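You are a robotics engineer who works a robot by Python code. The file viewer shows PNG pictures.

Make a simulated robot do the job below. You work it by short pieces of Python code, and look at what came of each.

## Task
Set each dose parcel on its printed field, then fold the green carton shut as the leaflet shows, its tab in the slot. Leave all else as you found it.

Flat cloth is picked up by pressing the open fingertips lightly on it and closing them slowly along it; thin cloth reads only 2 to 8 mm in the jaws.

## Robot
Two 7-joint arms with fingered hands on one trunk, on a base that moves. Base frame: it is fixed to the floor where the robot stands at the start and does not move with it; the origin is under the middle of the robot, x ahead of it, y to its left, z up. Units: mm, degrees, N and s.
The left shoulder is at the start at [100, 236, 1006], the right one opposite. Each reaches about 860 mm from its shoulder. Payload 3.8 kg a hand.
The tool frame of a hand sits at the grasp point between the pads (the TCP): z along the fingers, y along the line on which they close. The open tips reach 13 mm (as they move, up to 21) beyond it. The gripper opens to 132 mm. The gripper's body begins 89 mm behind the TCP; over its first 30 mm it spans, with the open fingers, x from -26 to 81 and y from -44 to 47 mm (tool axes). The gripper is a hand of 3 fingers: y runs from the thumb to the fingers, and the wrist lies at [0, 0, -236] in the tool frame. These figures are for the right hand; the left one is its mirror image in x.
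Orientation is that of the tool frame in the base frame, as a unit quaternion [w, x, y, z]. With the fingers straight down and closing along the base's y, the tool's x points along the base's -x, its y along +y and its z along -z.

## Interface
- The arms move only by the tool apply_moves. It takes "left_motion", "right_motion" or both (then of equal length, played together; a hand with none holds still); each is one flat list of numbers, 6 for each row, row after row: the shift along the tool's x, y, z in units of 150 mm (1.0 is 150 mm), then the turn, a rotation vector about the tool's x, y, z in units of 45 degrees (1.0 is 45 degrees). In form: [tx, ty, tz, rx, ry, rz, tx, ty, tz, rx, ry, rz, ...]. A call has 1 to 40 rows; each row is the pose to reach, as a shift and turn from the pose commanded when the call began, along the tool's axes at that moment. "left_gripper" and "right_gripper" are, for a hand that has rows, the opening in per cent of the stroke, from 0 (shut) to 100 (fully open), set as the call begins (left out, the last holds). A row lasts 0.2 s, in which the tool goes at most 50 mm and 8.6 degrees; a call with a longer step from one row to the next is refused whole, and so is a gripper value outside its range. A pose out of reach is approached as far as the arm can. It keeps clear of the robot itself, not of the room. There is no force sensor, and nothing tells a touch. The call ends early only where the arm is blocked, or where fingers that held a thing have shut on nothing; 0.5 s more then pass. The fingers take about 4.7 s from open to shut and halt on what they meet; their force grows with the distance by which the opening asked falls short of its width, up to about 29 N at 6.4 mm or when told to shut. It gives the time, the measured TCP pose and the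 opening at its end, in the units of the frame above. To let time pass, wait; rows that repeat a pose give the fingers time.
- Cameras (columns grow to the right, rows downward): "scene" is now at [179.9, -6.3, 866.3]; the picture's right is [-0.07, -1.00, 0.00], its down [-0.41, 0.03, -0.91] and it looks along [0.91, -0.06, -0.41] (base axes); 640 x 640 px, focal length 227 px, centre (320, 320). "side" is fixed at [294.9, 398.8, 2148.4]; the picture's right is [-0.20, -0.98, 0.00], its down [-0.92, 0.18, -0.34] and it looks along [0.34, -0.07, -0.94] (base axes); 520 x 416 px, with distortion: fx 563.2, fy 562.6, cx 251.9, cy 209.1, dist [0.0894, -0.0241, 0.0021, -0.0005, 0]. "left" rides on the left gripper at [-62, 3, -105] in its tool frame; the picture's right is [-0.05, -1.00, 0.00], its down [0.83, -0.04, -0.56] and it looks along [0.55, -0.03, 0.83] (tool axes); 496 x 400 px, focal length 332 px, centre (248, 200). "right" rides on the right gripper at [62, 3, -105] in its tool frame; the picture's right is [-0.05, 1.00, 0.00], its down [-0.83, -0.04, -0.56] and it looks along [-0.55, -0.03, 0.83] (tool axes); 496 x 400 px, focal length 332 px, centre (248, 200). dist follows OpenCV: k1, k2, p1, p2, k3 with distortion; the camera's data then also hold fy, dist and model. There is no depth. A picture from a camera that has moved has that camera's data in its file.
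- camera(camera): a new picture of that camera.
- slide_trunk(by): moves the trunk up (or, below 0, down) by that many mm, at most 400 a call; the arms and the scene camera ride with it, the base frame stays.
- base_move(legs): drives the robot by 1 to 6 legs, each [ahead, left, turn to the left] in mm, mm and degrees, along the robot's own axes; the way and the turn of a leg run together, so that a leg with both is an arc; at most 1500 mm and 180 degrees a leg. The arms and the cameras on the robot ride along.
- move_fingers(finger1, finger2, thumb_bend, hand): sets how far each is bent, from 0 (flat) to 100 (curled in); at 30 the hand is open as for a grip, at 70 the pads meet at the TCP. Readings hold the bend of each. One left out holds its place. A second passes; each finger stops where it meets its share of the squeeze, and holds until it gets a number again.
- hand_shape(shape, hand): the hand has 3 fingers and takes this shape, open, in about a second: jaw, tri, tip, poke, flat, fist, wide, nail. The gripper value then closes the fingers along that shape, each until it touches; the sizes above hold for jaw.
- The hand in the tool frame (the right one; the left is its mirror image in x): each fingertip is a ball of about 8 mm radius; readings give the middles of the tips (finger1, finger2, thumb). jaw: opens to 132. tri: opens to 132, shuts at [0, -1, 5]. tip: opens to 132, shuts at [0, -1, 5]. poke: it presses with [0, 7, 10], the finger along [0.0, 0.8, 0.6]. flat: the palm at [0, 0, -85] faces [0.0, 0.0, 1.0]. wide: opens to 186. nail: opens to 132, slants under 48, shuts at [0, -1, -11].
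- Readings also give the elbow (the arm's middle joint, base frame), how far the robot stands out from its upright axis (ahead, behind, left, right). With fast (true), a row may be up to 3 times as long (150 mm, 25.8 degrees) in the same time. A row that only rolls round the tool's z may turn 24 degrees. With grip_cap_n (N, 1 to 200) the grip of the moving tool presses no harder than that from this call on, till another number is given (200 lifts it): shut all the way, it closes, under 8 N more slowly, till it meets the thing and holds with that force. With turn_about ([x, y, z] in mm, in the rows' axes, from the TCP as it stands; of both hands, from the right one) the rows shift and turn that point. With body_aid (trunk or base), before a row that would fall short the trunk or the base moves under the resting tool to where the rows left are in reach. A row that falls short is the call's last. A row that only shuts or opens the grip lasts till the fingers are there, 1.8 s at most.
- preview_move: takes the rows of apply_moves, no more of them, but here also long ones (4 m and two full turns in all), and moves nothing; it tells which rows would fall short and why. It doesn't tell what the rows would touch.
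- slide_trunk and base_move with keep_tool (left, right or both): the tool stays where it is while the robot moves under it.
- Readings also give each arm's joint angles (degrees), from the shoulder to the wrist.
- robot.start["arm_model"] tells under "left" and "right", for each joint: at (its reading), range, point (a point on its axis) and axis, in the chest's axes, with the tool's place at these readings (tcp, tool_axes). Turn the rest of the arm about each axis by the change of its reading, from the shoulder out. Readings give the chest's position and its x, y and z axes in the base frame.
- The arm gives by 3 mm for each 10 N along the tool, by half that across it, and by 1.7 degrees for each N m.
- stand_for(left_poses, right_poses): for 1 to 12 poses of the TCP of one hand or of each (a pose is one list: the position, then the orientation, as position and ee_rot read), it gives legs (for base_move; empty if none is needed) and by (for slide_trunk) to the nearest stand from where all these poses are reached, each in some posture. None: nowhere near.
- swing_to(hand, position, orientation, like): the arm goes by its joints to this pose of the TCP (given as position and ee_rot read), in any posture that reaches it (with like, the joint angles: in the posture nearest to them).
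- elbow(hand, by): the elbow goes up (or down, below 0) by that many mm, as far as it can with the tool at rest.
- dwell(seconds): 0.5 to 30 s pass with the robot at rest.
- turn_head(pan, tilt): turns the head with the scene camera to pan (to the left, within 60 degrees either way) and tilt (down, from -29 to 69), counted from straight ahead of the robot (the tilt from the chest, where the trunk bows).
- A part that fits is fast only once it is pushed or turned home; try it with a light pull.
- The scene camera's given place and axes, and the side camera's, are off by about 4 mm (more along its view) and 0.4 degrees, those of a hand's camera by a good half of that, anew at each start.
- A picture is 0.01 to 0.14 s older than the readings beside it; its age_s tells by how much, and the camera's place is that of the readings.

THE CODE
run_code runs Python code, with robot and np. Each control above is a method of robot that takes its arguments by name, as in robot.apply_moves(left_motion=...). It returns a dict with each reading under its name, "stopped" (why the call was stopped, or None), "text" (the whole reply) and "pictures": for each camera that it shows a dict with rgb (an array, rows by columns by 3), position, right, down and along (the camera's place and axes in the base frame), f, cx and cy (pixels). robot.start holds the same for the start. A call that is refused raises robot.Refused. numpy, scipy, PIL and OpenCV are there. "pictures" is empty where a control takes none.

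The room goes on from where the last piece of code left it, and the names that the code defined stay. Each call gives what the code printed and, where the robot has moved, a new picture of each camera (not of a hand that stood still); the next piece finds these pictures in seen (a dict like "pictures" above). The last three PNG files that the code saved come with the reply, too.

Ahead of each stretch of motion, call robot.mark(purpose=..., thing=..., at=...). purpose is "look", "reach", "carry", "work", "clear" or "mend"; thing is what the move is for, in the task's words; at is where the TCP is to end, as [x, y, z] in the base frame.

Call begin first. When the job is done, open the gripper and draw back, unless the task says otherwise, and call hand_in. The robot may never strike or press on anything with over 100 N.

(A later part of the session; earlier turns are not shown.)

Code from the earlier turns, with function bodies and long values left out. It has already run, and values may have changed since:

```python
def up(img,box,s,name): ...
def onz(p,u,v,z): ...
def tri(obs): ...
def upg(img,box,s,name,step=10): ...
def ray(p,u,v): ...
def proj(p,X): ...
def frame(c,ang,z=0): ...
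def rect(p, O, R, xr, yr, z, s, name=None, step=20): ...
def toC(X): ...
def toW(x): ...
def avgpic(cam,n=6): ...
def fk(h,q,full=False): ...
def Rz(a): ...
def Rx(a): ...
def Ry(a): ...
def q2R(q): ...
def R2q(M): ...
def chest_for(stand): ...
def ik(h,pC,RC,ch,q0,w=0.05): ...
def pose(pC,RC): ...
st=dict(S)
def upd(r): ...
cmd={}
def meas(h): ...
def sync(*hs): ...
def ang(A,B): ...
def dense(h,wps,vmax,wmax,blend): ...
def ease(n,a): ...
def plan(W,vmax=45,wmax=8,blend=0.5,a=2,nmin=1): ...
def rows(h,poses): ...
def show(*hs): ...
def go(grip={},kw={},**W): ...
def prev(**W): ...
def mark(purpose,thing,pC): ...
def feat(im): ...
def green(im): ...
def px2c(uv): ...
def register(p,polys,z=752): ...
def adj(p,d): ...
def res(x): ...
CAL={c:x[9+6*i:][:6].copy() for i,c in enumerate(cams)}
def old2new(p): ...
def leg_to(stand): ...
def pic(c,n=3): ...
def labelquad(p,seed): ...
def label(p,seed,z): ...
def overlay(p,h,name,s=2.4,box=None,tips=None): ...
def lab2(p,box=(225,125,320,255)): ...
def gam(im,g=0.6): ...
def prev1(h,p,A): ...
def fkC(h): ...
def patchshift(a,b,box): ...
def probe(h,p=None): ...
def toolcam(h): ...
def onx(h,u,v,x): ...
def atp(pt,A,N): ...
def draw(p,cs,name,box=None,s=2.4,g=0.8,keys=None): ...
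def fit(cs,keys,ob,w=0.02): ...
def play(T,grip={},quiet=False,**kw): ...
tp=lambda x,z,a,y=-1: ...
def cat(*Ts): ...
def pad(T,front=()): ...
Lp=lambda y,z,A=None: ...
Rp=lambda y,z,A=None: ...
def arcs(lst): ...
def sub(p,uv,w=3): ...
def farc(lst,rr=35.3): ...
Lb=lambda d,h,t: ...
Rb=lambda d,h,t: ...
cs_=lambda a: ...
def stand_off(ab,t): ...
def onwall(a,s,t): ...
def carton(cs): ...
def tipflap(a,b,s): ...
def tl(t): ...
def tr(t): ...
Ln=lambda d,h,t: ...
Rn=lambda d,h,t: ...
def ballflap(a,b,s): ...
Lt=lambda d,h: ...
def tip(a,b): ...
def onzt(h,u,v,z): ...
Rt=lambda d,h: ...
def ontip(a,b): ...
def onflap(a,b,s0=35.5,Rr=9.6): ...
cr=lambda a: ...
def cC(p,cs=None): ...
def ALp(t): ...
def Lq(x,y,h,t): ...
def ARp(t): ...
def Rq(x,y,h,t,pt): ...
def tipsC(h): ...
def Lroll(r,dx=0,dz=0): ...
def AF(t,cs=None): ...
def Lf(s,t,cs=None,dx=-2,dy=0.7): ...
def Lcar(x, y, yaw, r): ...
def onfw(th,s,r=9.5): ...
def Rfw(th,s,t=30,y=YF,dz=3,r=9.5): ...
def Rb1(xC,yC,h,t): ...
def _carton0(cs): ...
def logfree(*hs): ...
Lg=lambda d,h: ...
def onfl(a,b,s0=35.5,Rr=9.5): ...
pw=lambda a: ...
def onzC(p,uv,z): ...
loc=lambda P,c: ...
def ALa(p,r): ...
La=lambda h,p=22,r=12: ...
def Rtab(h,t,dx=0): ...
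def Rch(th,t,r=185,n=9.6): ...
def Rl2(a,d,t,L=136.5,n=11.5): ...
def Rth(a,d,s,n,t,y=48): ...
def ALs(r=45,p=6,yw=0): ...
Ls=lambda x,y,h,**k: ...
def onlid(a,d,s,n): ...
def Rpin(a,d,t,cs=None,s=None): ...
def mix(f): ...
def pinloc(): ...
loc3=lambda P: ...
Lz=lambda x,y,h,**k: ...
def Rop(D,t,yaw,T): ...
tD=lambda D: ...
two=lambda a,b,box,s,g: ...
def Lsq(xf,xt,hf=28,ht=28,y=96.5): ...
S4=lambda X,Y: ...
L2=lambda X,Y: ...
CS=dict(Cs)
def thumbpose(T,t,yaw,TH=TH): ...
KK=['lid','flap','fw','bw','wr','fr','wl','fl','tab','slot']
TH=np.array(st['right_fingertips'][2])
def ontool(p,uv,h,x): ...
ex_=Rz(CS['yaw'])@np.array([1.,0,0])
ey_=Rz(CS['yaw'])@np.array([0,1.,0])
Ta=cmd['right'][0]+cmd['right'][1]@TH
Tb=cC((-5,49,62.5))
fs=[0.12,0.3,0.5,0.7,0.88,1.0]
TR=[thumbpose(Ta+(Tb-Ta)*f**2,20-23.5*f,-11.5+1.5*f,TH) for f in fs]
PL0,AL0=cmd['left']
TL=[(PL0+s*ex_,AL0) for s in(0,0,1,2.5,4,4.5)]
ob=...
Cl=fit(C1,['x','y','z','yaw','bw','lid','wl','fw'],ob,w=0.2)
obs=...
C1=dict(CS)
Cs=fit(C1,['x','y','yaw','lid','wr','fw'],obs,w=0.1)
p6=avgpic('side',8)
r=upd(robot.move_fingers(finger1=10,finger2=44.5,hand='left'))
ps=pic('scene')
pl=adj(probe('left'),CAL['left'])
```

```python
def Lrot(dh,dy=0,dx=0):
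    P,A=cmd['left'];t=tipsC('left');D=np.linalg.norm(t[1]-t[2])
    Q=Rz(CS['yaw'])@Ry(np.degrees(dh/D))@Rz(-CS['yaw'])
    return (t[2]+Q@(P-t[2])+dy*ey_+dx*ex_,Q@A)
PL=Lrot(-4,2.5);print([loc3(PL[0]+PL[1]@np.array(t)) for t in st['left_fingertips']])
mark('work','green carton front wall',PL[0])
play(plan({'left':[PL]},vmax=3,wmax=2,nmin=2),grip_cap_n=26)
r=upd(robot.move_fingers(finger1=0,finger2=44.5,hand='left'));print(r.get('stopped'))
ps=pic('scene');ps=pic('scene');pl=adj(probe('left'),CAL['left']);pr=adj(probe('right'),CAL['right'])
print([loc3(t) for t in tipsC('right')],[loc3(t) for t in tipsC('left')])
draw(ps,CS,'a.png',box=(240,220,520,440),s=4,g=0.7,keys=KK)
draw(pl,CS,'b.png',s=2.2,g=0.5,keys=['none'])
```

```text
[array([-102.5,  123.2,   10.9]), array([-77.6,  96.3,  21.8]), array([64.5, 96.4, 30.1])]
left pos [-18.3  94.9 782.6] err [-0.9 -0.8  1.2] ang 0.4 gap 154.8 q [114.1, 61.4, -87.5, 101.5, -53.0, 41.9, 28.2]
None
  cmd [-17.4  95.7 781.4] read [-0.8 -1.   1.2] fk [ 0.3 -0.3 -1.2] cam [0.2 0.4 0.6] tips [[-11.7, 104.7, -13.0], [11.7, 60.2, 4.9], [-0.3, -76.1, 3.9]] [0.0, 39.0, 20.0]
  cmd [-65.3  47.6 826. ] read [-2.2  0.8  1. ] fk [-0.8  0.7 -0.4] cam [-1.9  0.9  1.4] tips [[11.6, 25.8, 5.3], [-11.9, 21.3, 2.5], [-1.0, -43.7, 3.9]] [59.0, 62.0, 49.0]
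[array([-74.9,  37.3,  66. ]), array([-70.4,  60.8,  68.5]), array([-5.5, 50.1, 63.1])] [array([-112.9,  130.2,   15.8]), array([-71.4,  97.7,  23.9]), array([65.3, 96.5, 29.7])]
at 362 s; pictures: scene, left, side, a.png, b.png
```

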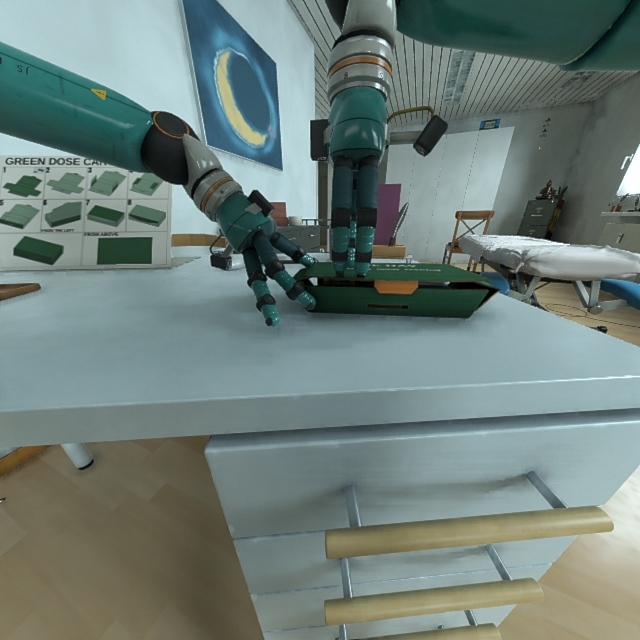

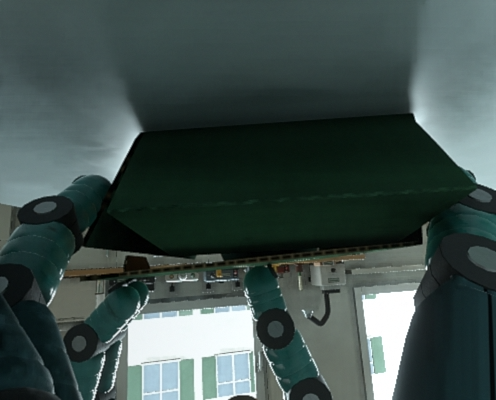

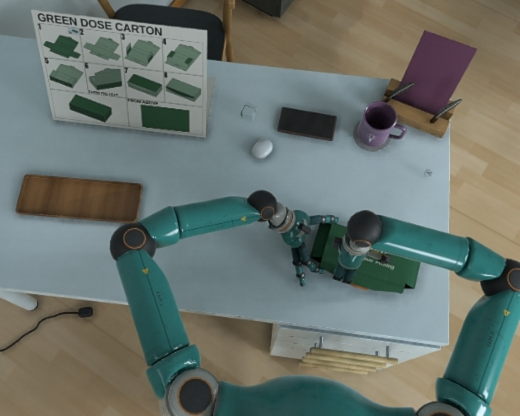

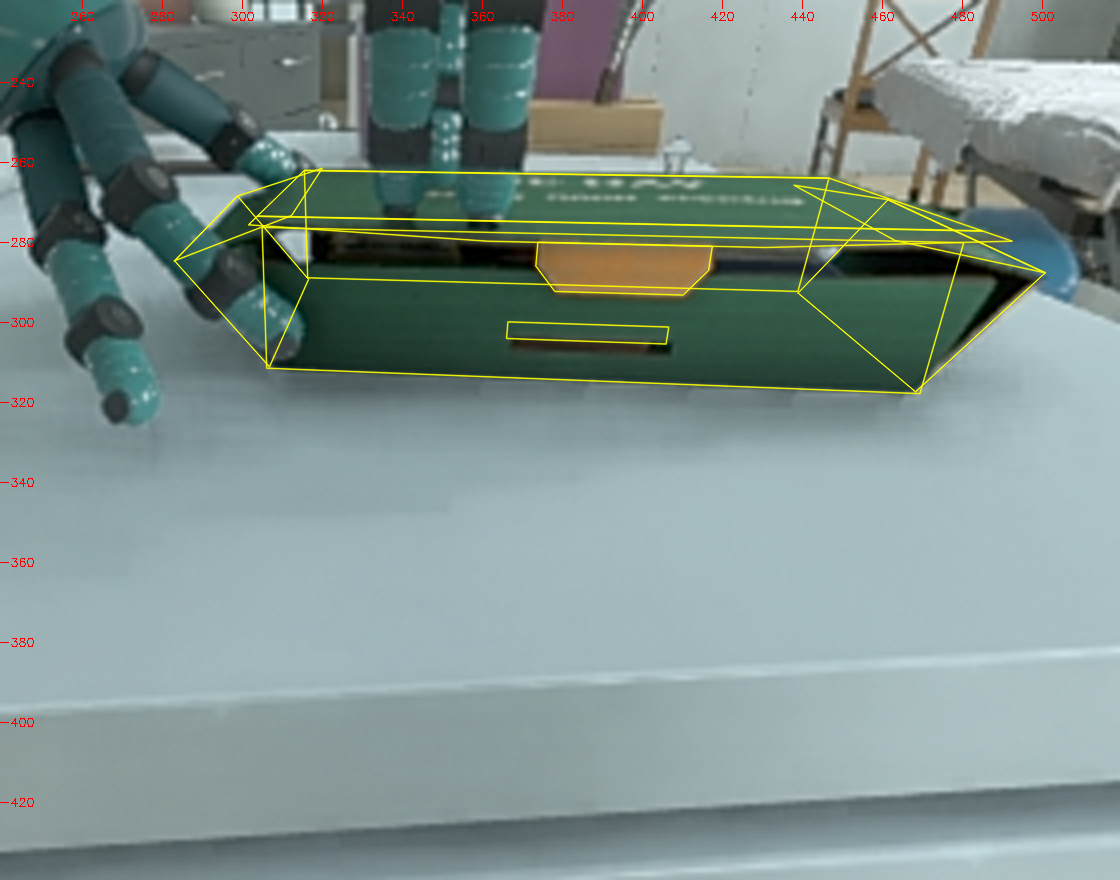

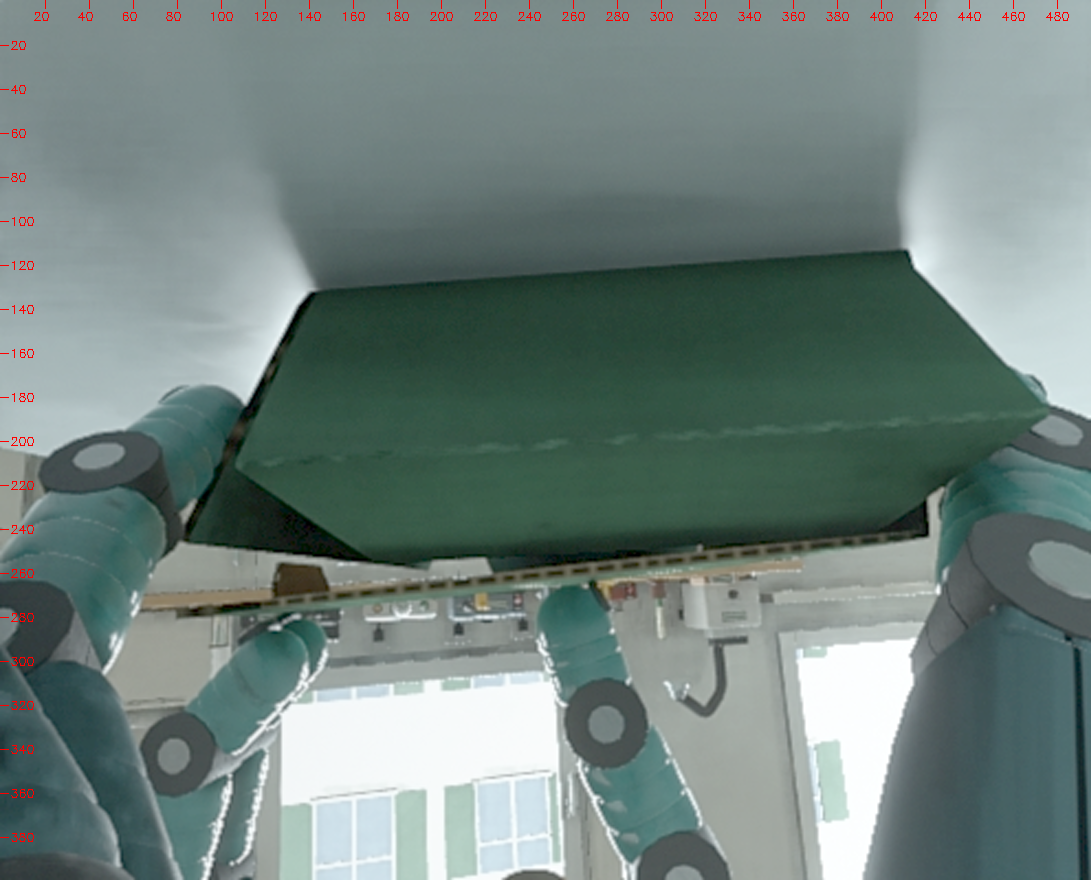

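```python
r=upd(robot.move_fingers(finger2=44.5,hand='left'));print(r.get('stopped'),st['left_fingertips'],st['left_bend'],st['time'] if 'time' in st else '')
print(r['text'][:900])
ps=pic('scene');ps=pic('scene');pl=adj(probe('left'),CAL['left'])
print([loc3(t) for t in tipsC('left')])
draw(ps,CS,'a.png',box=(240,220,520,440),s=4,g=0.7,keys=KK)
draw(pl,CS,'b.png',s=2.2,g=0.5,keys=['none'])
```

```text
None [[-11.7, 104.7, -13.0], [12.4, 52.1, 4.7], [0.2, -75.1, 3.9]] [0.0, 43.0, 22.0] 
time_s: 363.4
left_position: [647.8, 137.9, 782.5]
left_ee_rot: [-0.313, -0.422, 0.822, -0.218]
left_finger_gap: 165.1
left_shape: fingers
left_bend: [0.0, 43.0, 22.0]
left_fingertips: [[-11.7, 104.7, -13.0], [12.4, 52.1, 4.7], [0.2, -75.1, 3.9]]
left_joint angles: [114.1, 61.4, -87.5, 101.5, -53.0, 41.9, 28.1]
left_elbow: [664.6, 565.1, 1023.8]
right_position: [585.8, 110.0, 827.0]
right_ee_rot: [-0.015, -0.509, 0.86, 0.026]
right_finger_gap: 55.6
right_shape: fingers
right_bend: [59.0, 62.0, 49.0]
right_fingertips: [[11.6, 25.8, 5.3], [-11.9, 21.3, 2.5], [-1.0, -43.7, 3.9]]
right_joint angles: [114.3, 52.7, -64.7, 110.5, 97.5, -97.0, -85.7]
right_elbow: [445.9, -152.8, 1024.1]
trunk travel left (down, up): [-307.0, 175.0]
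robot x, y, heading: [178.4, 312.8, -18.5]
stands out: [585.0, 288.0, 470.0, 417.0]
chest position: [230.2, 293.0, 1009.4]
chest axes: [[0.8036, -0.2688, -0.531], [0.
  cmd [-17.4  95.7 781.4] read [-0.4 -1.   1.1] fk [ 0.9 -0.2 -1.1] cam [0.6 0.4 0.4] tips [[-11.7, 104.7, -13.0], [12.4, 52.1, 4.7], [0.2, -75.1, 3.9]] [0.0, 43.0, 22.0]
[array([-112.9,  130.2,   15.8]), array([-63.4,  96.7,  25.3]), array([64.3, 96.2, 29.9])]
at 363 s; pictures: scene, side, a.png, b.png
```

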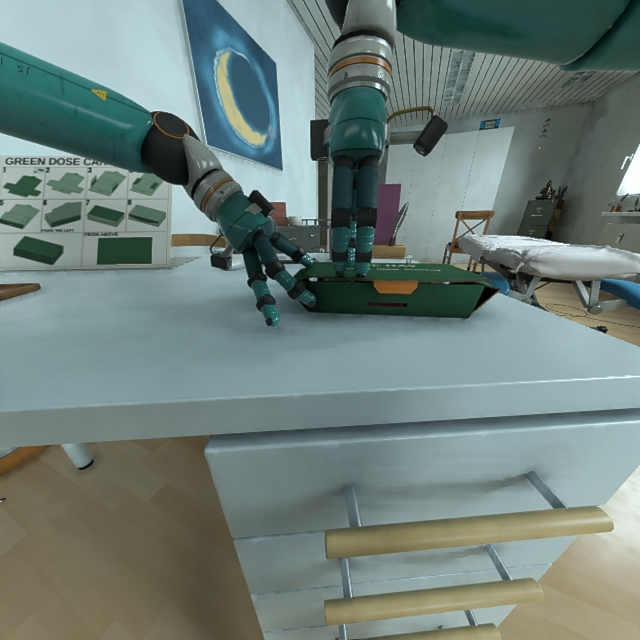

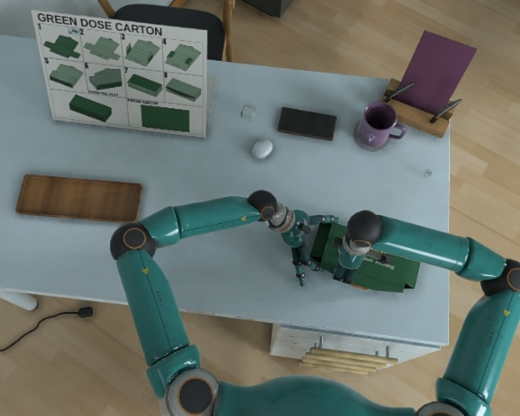

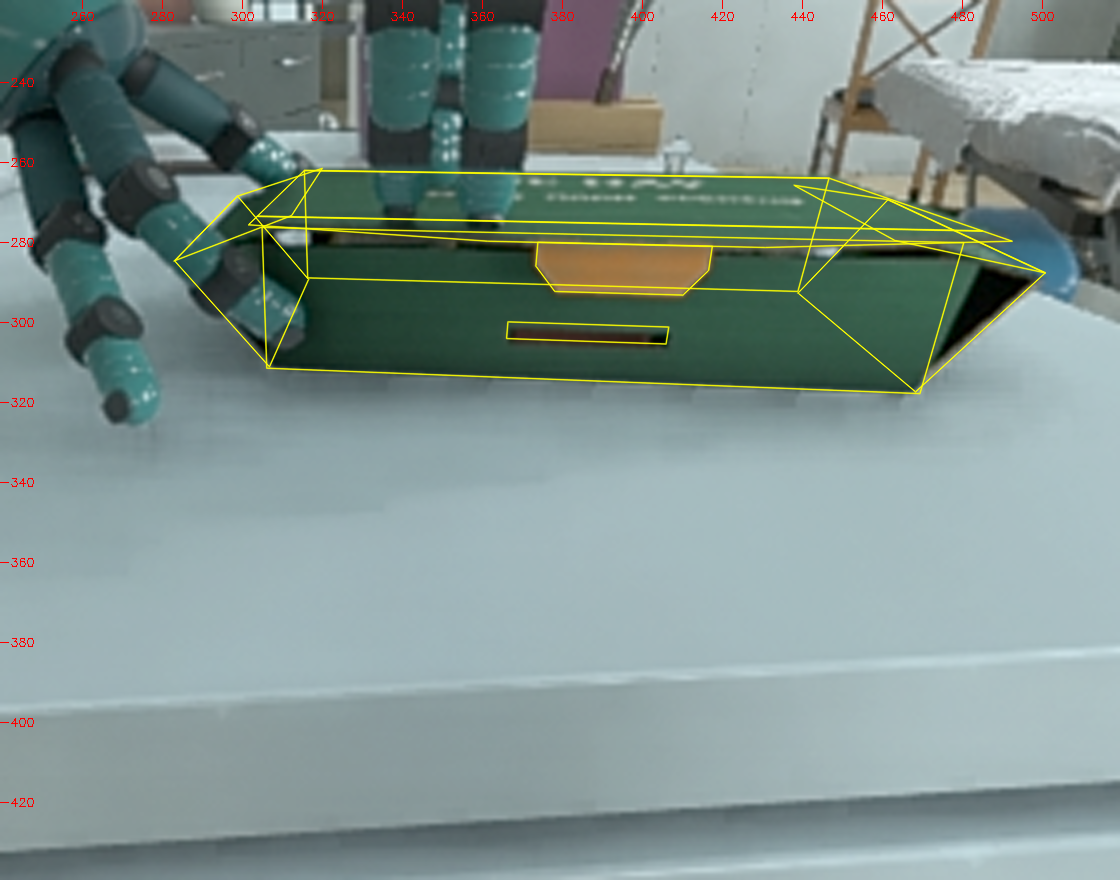

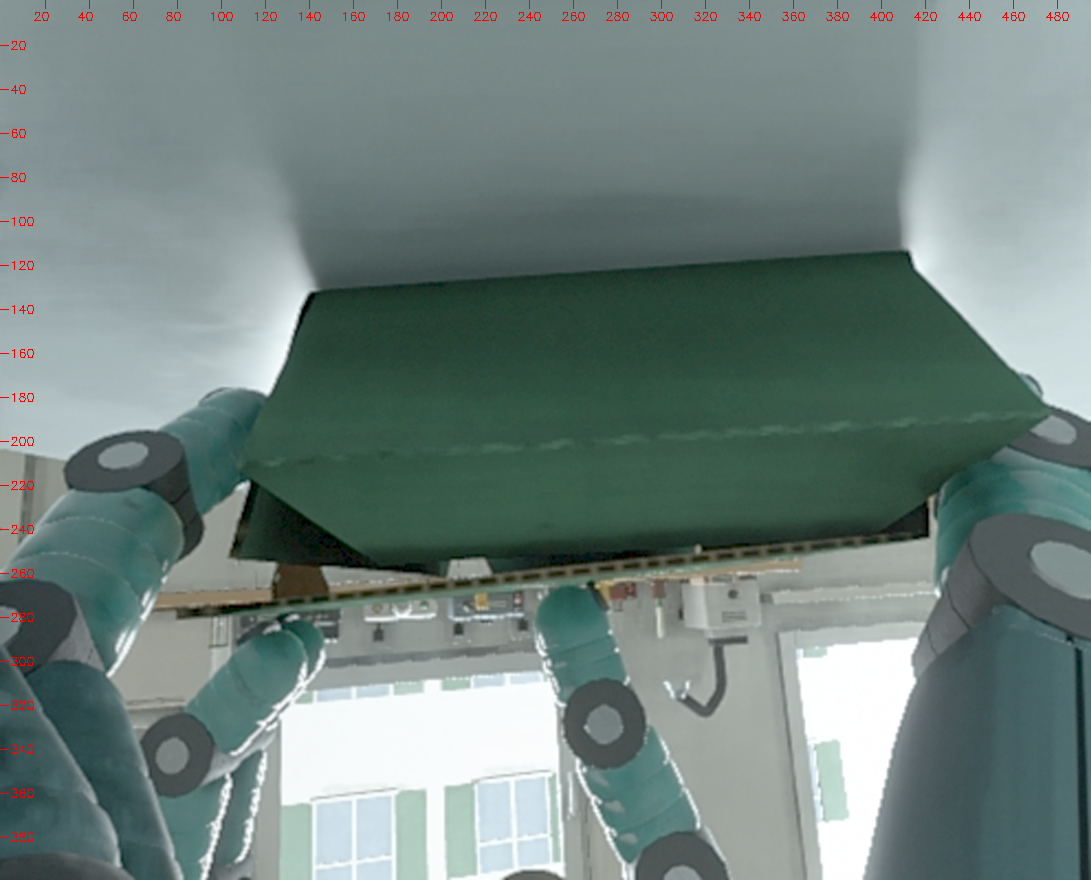

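```python
P,A=Lrot(-5.5);t=tipsC('left');Q=Rz(-0.7);PL=(t[2]+Q@(P-t[2]),Q@A)
print([loc3(PL[0]+PL[1]@np.array(t)) for t in st['left_fingertips']])
mark('work','green carton front wall',PL[0])
play(plan({'left':[PL]},vmax=3,wmax=2,nmin=2))
r=upd(robot.move_fingers(finger2=47.5,hand='left'));print(r.get('stopped'))
mark('reach','green carton lid flap',cmd['right'][0])
r=upd(robot.move_fingers(finger1=57.5,finger2=57.5,hand='right'));print(r.get('stopped'))
ps=pic('scene');ps=pic('scene');pl=adj(probe('left'),CAL['left']);pr=adj(probe('right'),CAL['right'])
print([loc3(t) for t in tipsC('right')],[loc3(t) for t in tipsC('left')])
draw(ps,CS,'a.png',box=(240,220,520,440),s=4,g=0.7,keys=KK)
Cl.update(fw=90)
draw(pl,Cl,'b.png',s=2.2,g=0.5,keys=['fw','lid','bw','wl'])
```

```text
[array([-111.7,  132.3,    8.2]), array([-63.1,  98.3,  19.9]), array([64.3, 96.2, 29.9])]
left pos [-16.3  95.9 779. ] err [ 0.6 -0.7  0.8] ang 0.1 gap 165.0 q [113.5, 62.0, -87.5, 102.7, -54.8, 40.0, 26.7]
None
None
  cmd [-16.8  96.5 778.2] read [ 0.4 -0.5  0.8] fk [ 0.7 -0.  -0.8] cam [ 0.1 -0.5  0.6] tips [[-11.7, 104.7, -13.0], [11.7, 47.3, 5.5], [0.3, -73.9, 3.4]] [0.0, 46.0, 27.0]
  cmd [-65.3  47.6 826. ] read [-2.2  0.8  1. ] fk [-0.8  0.7 -0.4] cam [-2.   0.9  1.4] tips [[11.8, 29.0, 4.9], [-12.0, 28.6, 4.4], [-1.0, -43.7, 3.9]] [57.0, 57.0, 49.0]
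[array([-78.1,  37.1,  66.6]), array([-77.8,  60.9,  67.1]), array([-5.5, 50.1, 63.1])] [array([-111.7,  132.3,    8.2]), array([-58.2,  97.8,  19.5]), array([63. , 96.6, 30.2])]
at 366 s; pictures: scene, left, side, a.png, b.png
```

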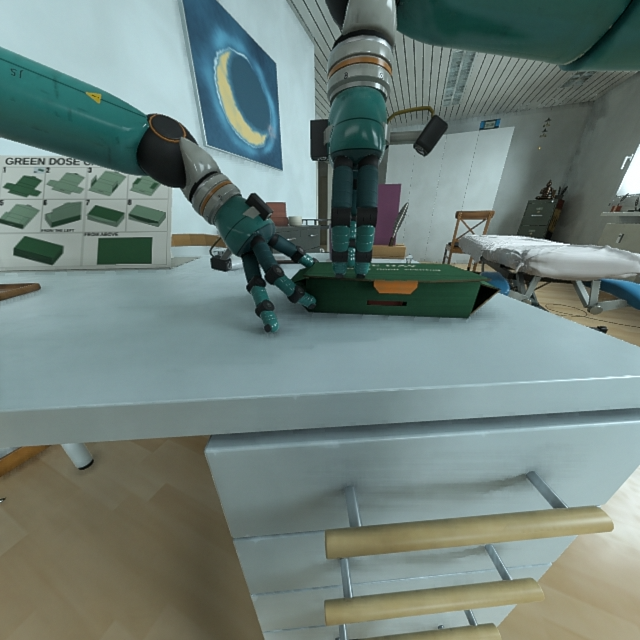

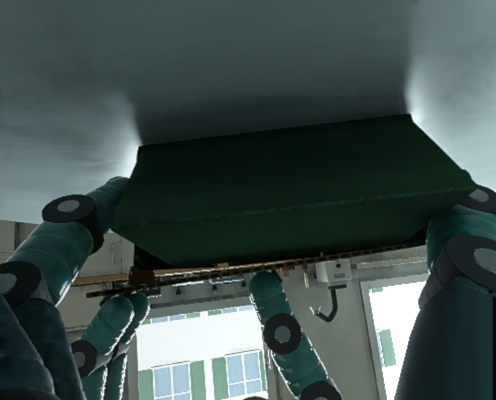

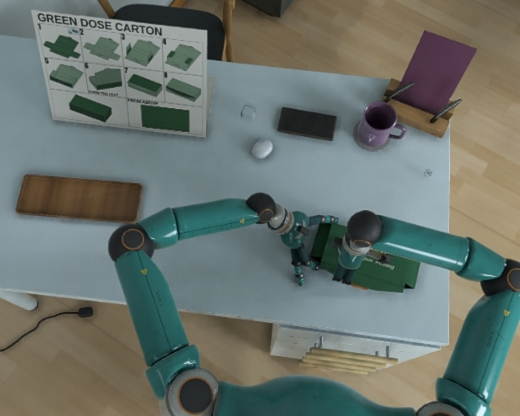

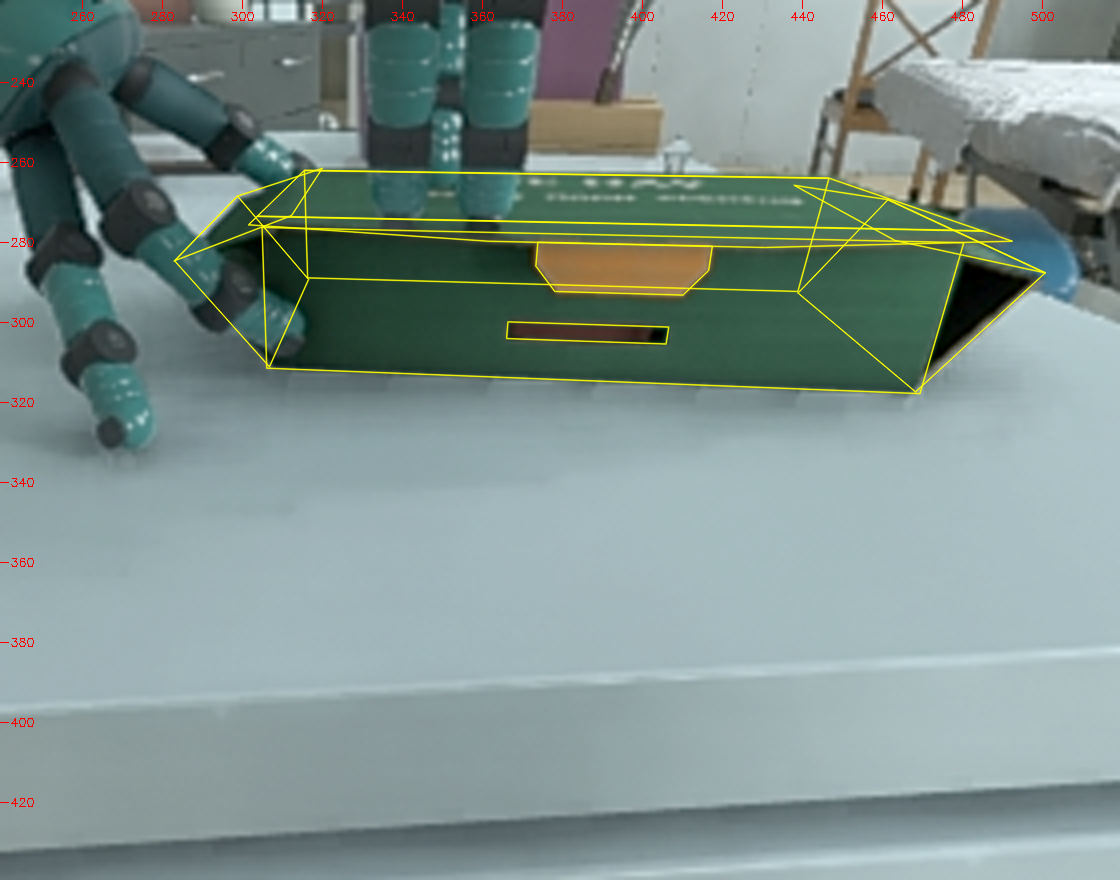

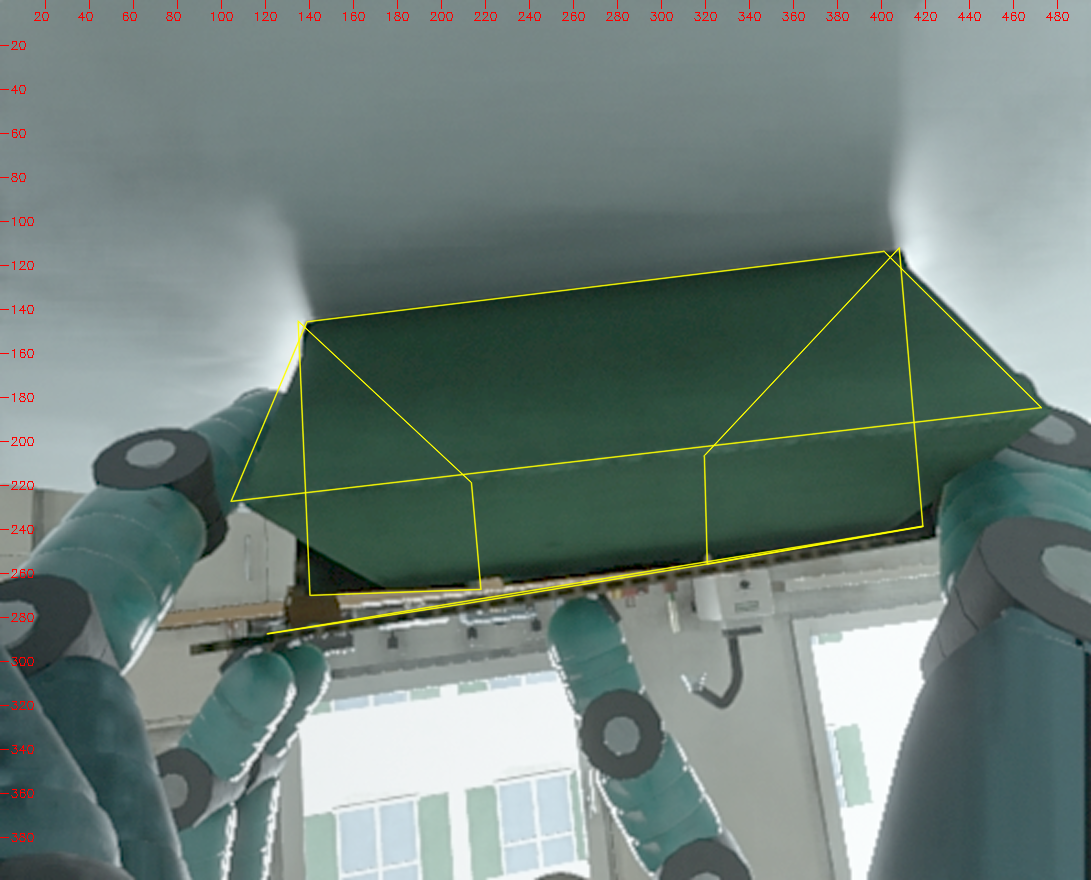

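```python
TH=np.array(st['right_fingertips'][2]);Ta=tipsC('right')[2]
W=[thumbpose(cC((-5.7,50.1,59.5)),-2,-10.2,TH),thumbpose(cC((-6.8,50.1,58.3)),10,-10.2,TH)]
mark('work','green carton lid flap',W[-1][0])
play(plan({'right':W},vmax=3,wmax=3))
ps=pic('scene');ps=pic('scene');pl=adj(probe('left'),CAL['left']);pr=adj(probe('right'),CAL['right'])
print([loc3(t) for t in tipsC('right')],[loc3(t) for t in tipsC('left')])
CS.update(bw=96.5,lid=83.3,flap=30,fw=88)
draw(ps,CS,'a.png',box=(240,220,520,440),s=4,g=0.7,keys=['flap','tab','slot'])
draw(pl,Cl,'b.png',s=2.2,g=0.5,keys=['none'])
```

```text
right pos [-69.6  47.9 813.2] err [-2.8 -0.1  2.3] ang 0.1 gap 58.5 q [115.4, 52.7, -69.0, 121.0, 84.8, -95.3, -75.8]
  cmd [-16.8  96.5 778.2] read [ 0.5 -0.4  0.7] fk [ 1.3  0.3 -3.1] cam [ 0.1 -0.3  0.5] tips [[-11.7, 104.7, -13.0], [12.7, 46.2, 5.3], [0.6, -73.9, 4.5]] [0.0, 46.0, 27.0]
  cmd [-66.8  48.  810.9] read [-2.8 -0.1  2.3] fk [-0.5  0.6 -1.9] cam [-0.4 -0.7  2.5] tips [[11.8, 29.0, 4.9], [-12.2, 30.2, 4.7], [-1.0, -43.7, 3.9]] [57.0, 57.0, 49.0]
[array([-78.2,  37.3,  44.7]), array([-79.4,  61.3,  44.7]), array([-6.8, 50.1, 58.3])] [array([-111.7,  132.3,    8.2]), array([-57.3,  97.1,  20.5]), array([63. , 95.6, 29.6])]
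at 368 s; pictures: scene, right, side, a.png, b.png
```

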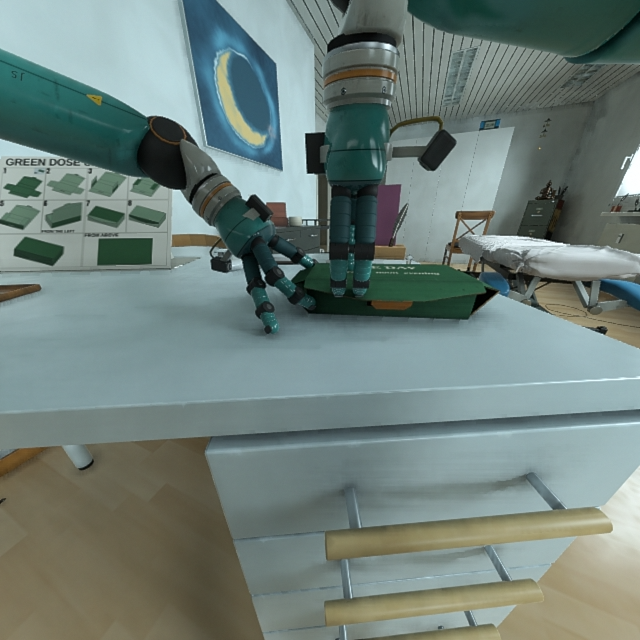

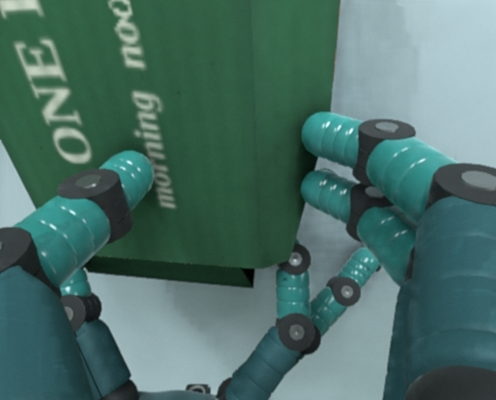

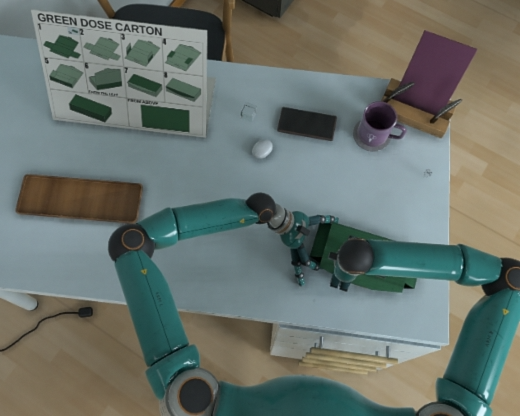

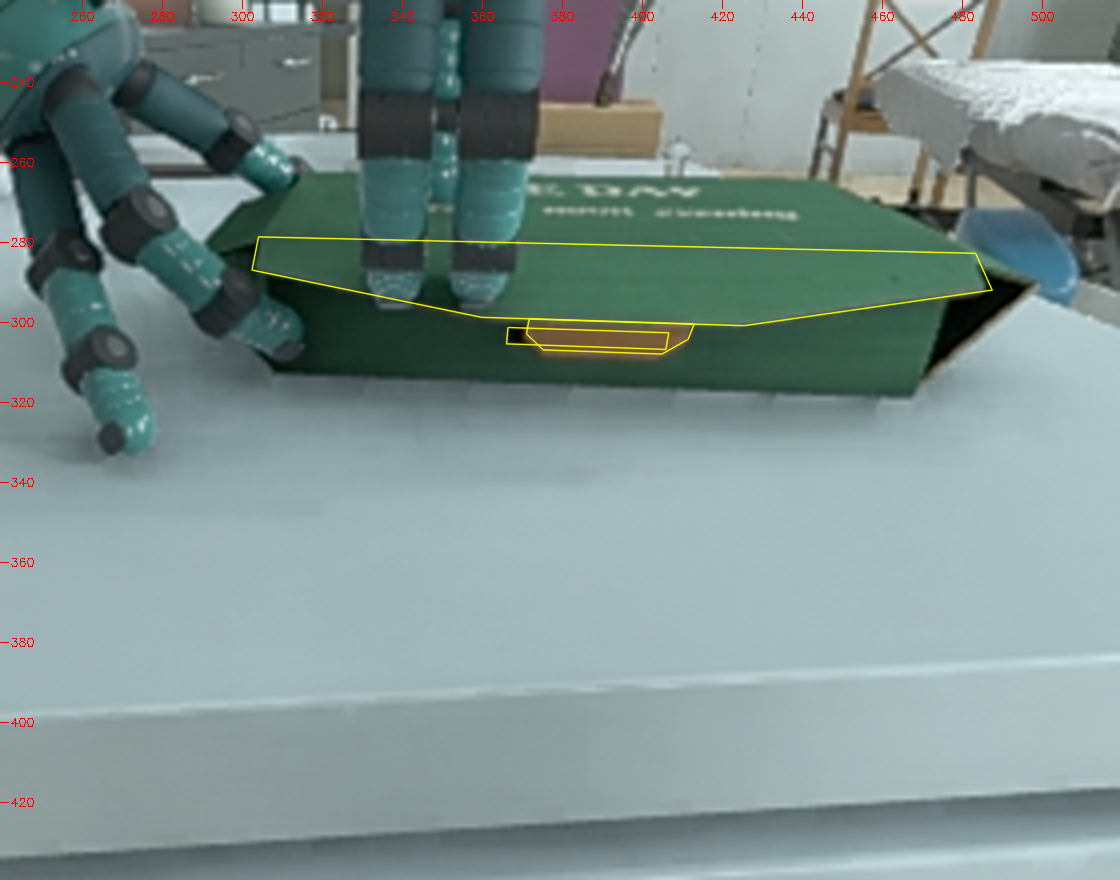

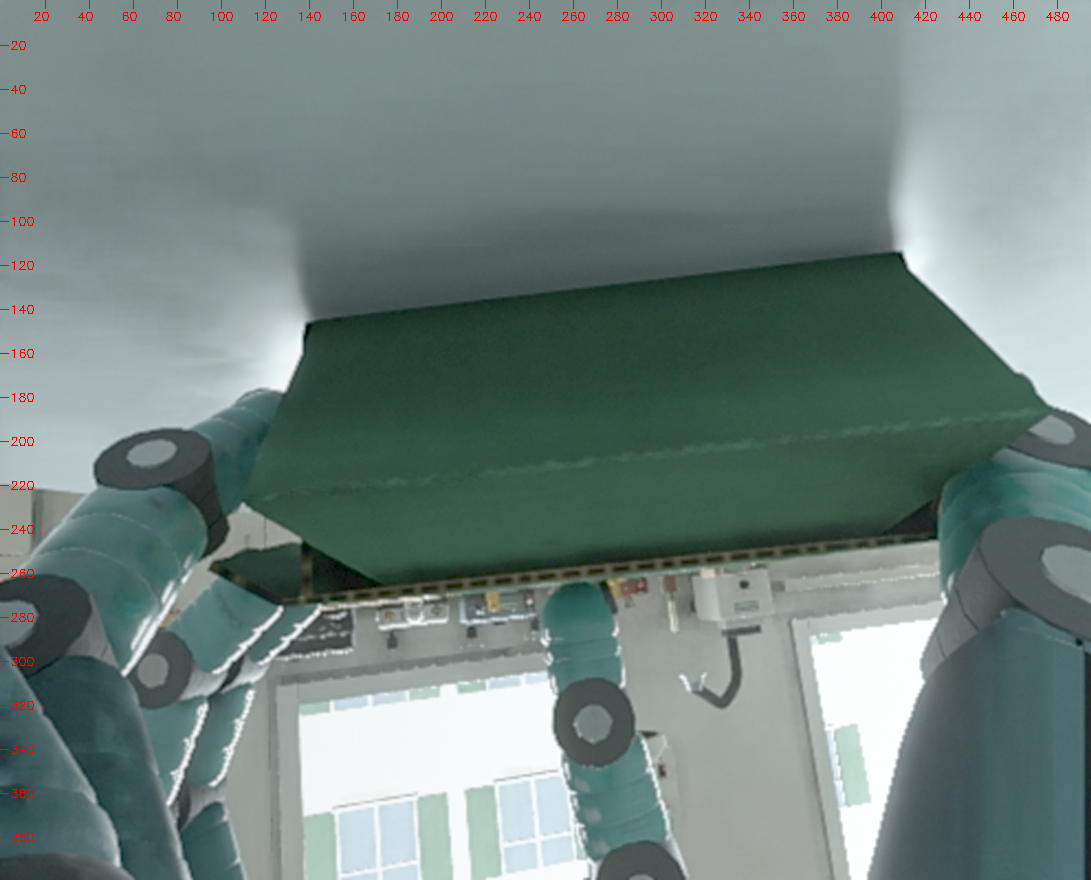

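```python
mark('clear','green carton front wall',cmd['left'][0])
r=upd(robot.move_fingers(finger2=18,hand='left'));print(r.get('stopped'))
ps=pic('scene');ps=pic('scene');pl=adj(probe('left'),CAL['left']);pr=adj(probe('right'),CAL['right'])
print([loc3(t) for t in tipsC('right')],[loc3(t) for t in tipsC('left')])
draw(ps,CS,'a.png',box=(240,220,520,440),s=4,g=0.7,keys=['flap','tab','slot'])
draw(pl,Cl,'b.png',s=2.2,g=0.5,keys=['none'])
```

```text
None
  cmd [-16.8  96.5 778.2] read [ 0.3 -0.4  0.6] fk [ 1.4  0.4 -3.3] cam [-0.1 -0.3  0.5] tips [[-11.7, 104.7, -13.0], [12.3, 75.9, 2.4], [-0.2, -75.0, 3.8]] [0.0, 29.0, 21.0]
  cmd [-66.8  48.  810.9] read [-2.7 -0.1  2.3] fk [ 0.3  0.8 -1.2] cam [-1.8 -0.1  1.2] tips [[11.8, 29.0, 4.9], [-12.2, 30.2, 4.7], [-1.0, -43.7, 3.9]] [57.0, 57.0, 49.0]
[array([-78.2,  37.3,  44.7]), array([-79.4,  61.3,  44.7]), array([-6.8, 50.1, 58.3])] [array([-111.7,  132.3,    8.2]), array([-86.7, 102.1,  18. ]), array([64.2, 96.6, 29.7])]
at 370 s; pictures: scene, side, a.png, b.png
```

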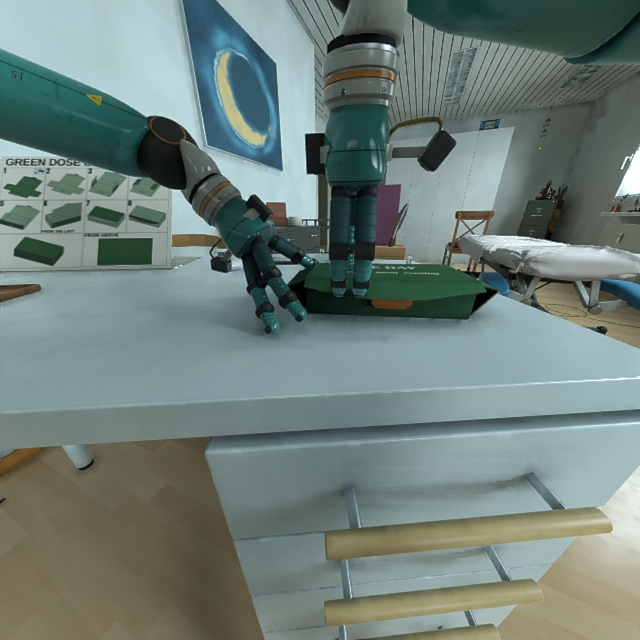

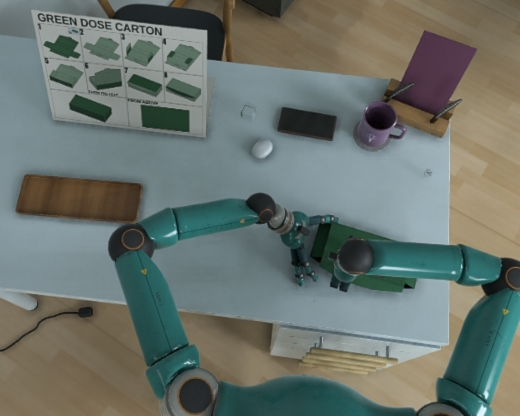

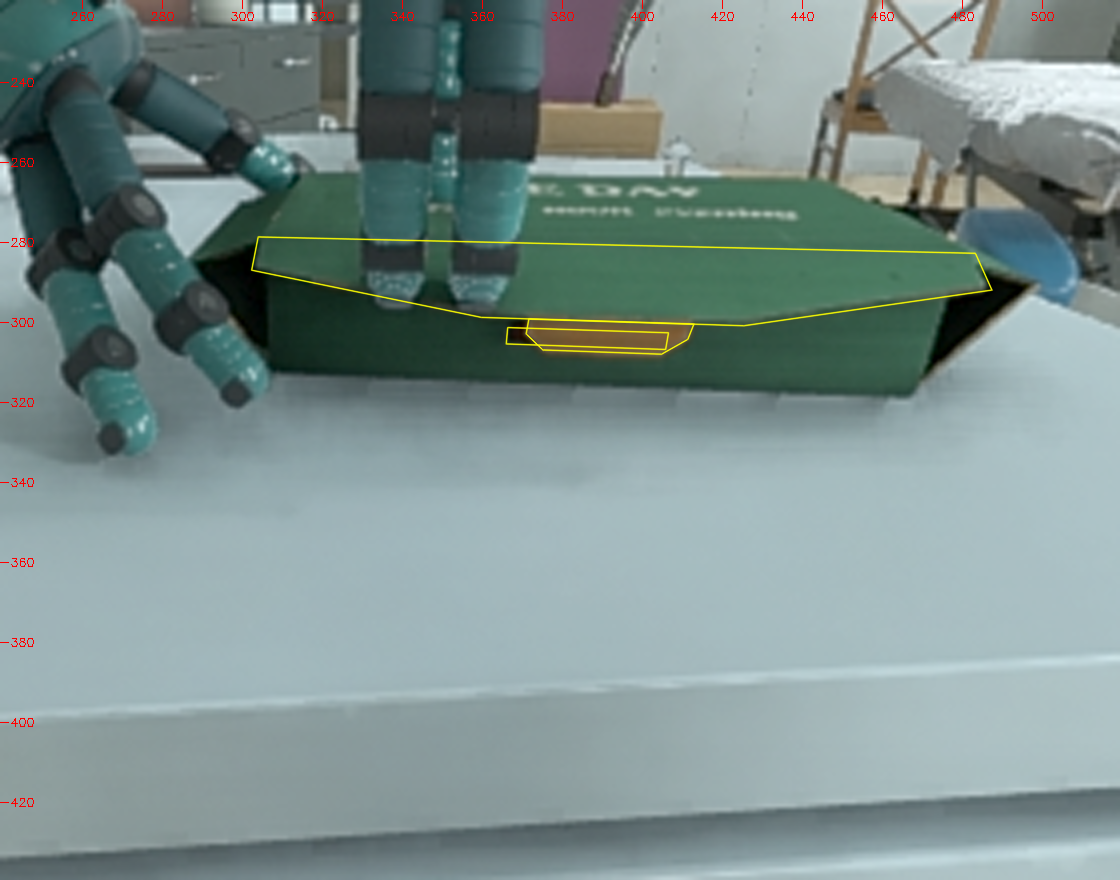

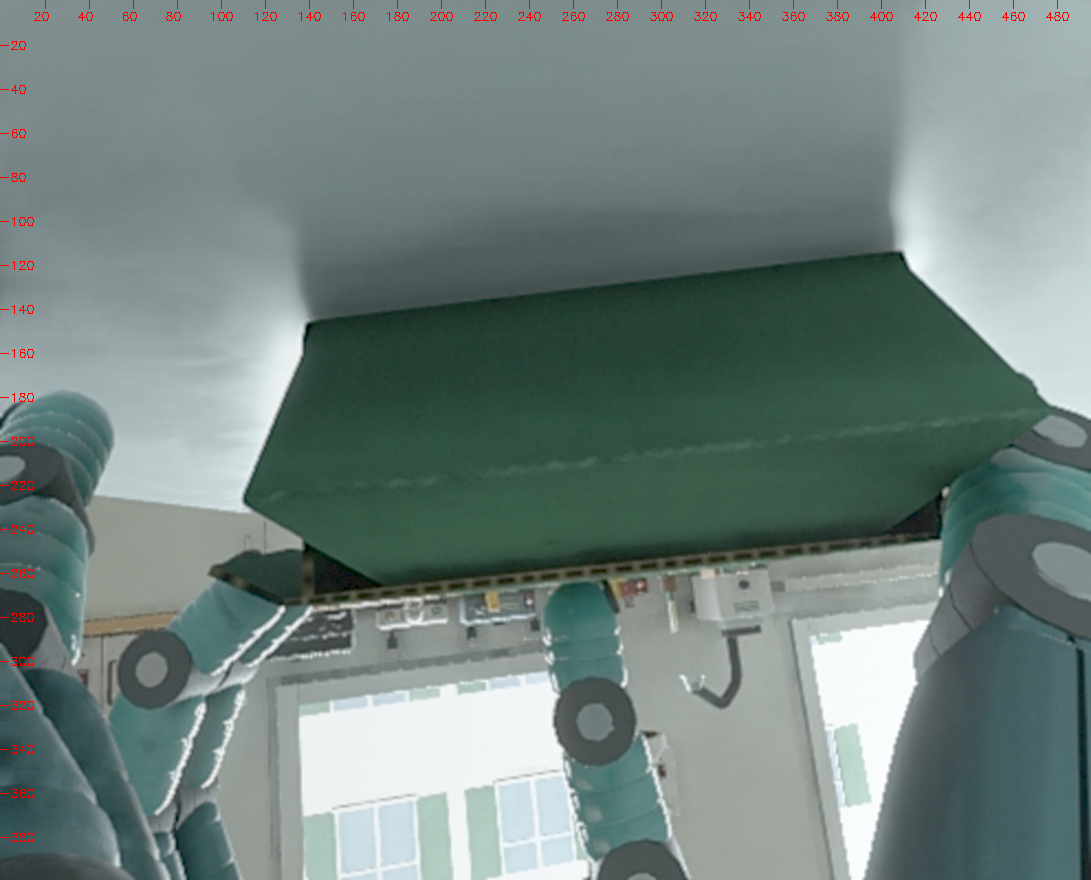

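```python
ps=pic('scene',8);pl=pic('left',4)
draw(ps,CS,'a.png',box=(350,285,430,325),s=16,g=0.7,keys=['none'])
draw(ps,CS,'b.png',box=(350,285,430,325),s=16,g=0.7,keys=['flap','tab','slot','fw'])
draw(pl,Cl,'c.png',box=(80,220,180,290),s=11,g=0.5,keys=['none'])
```

```text
at 370 s; pictures: a.png, b.png, c.png
```

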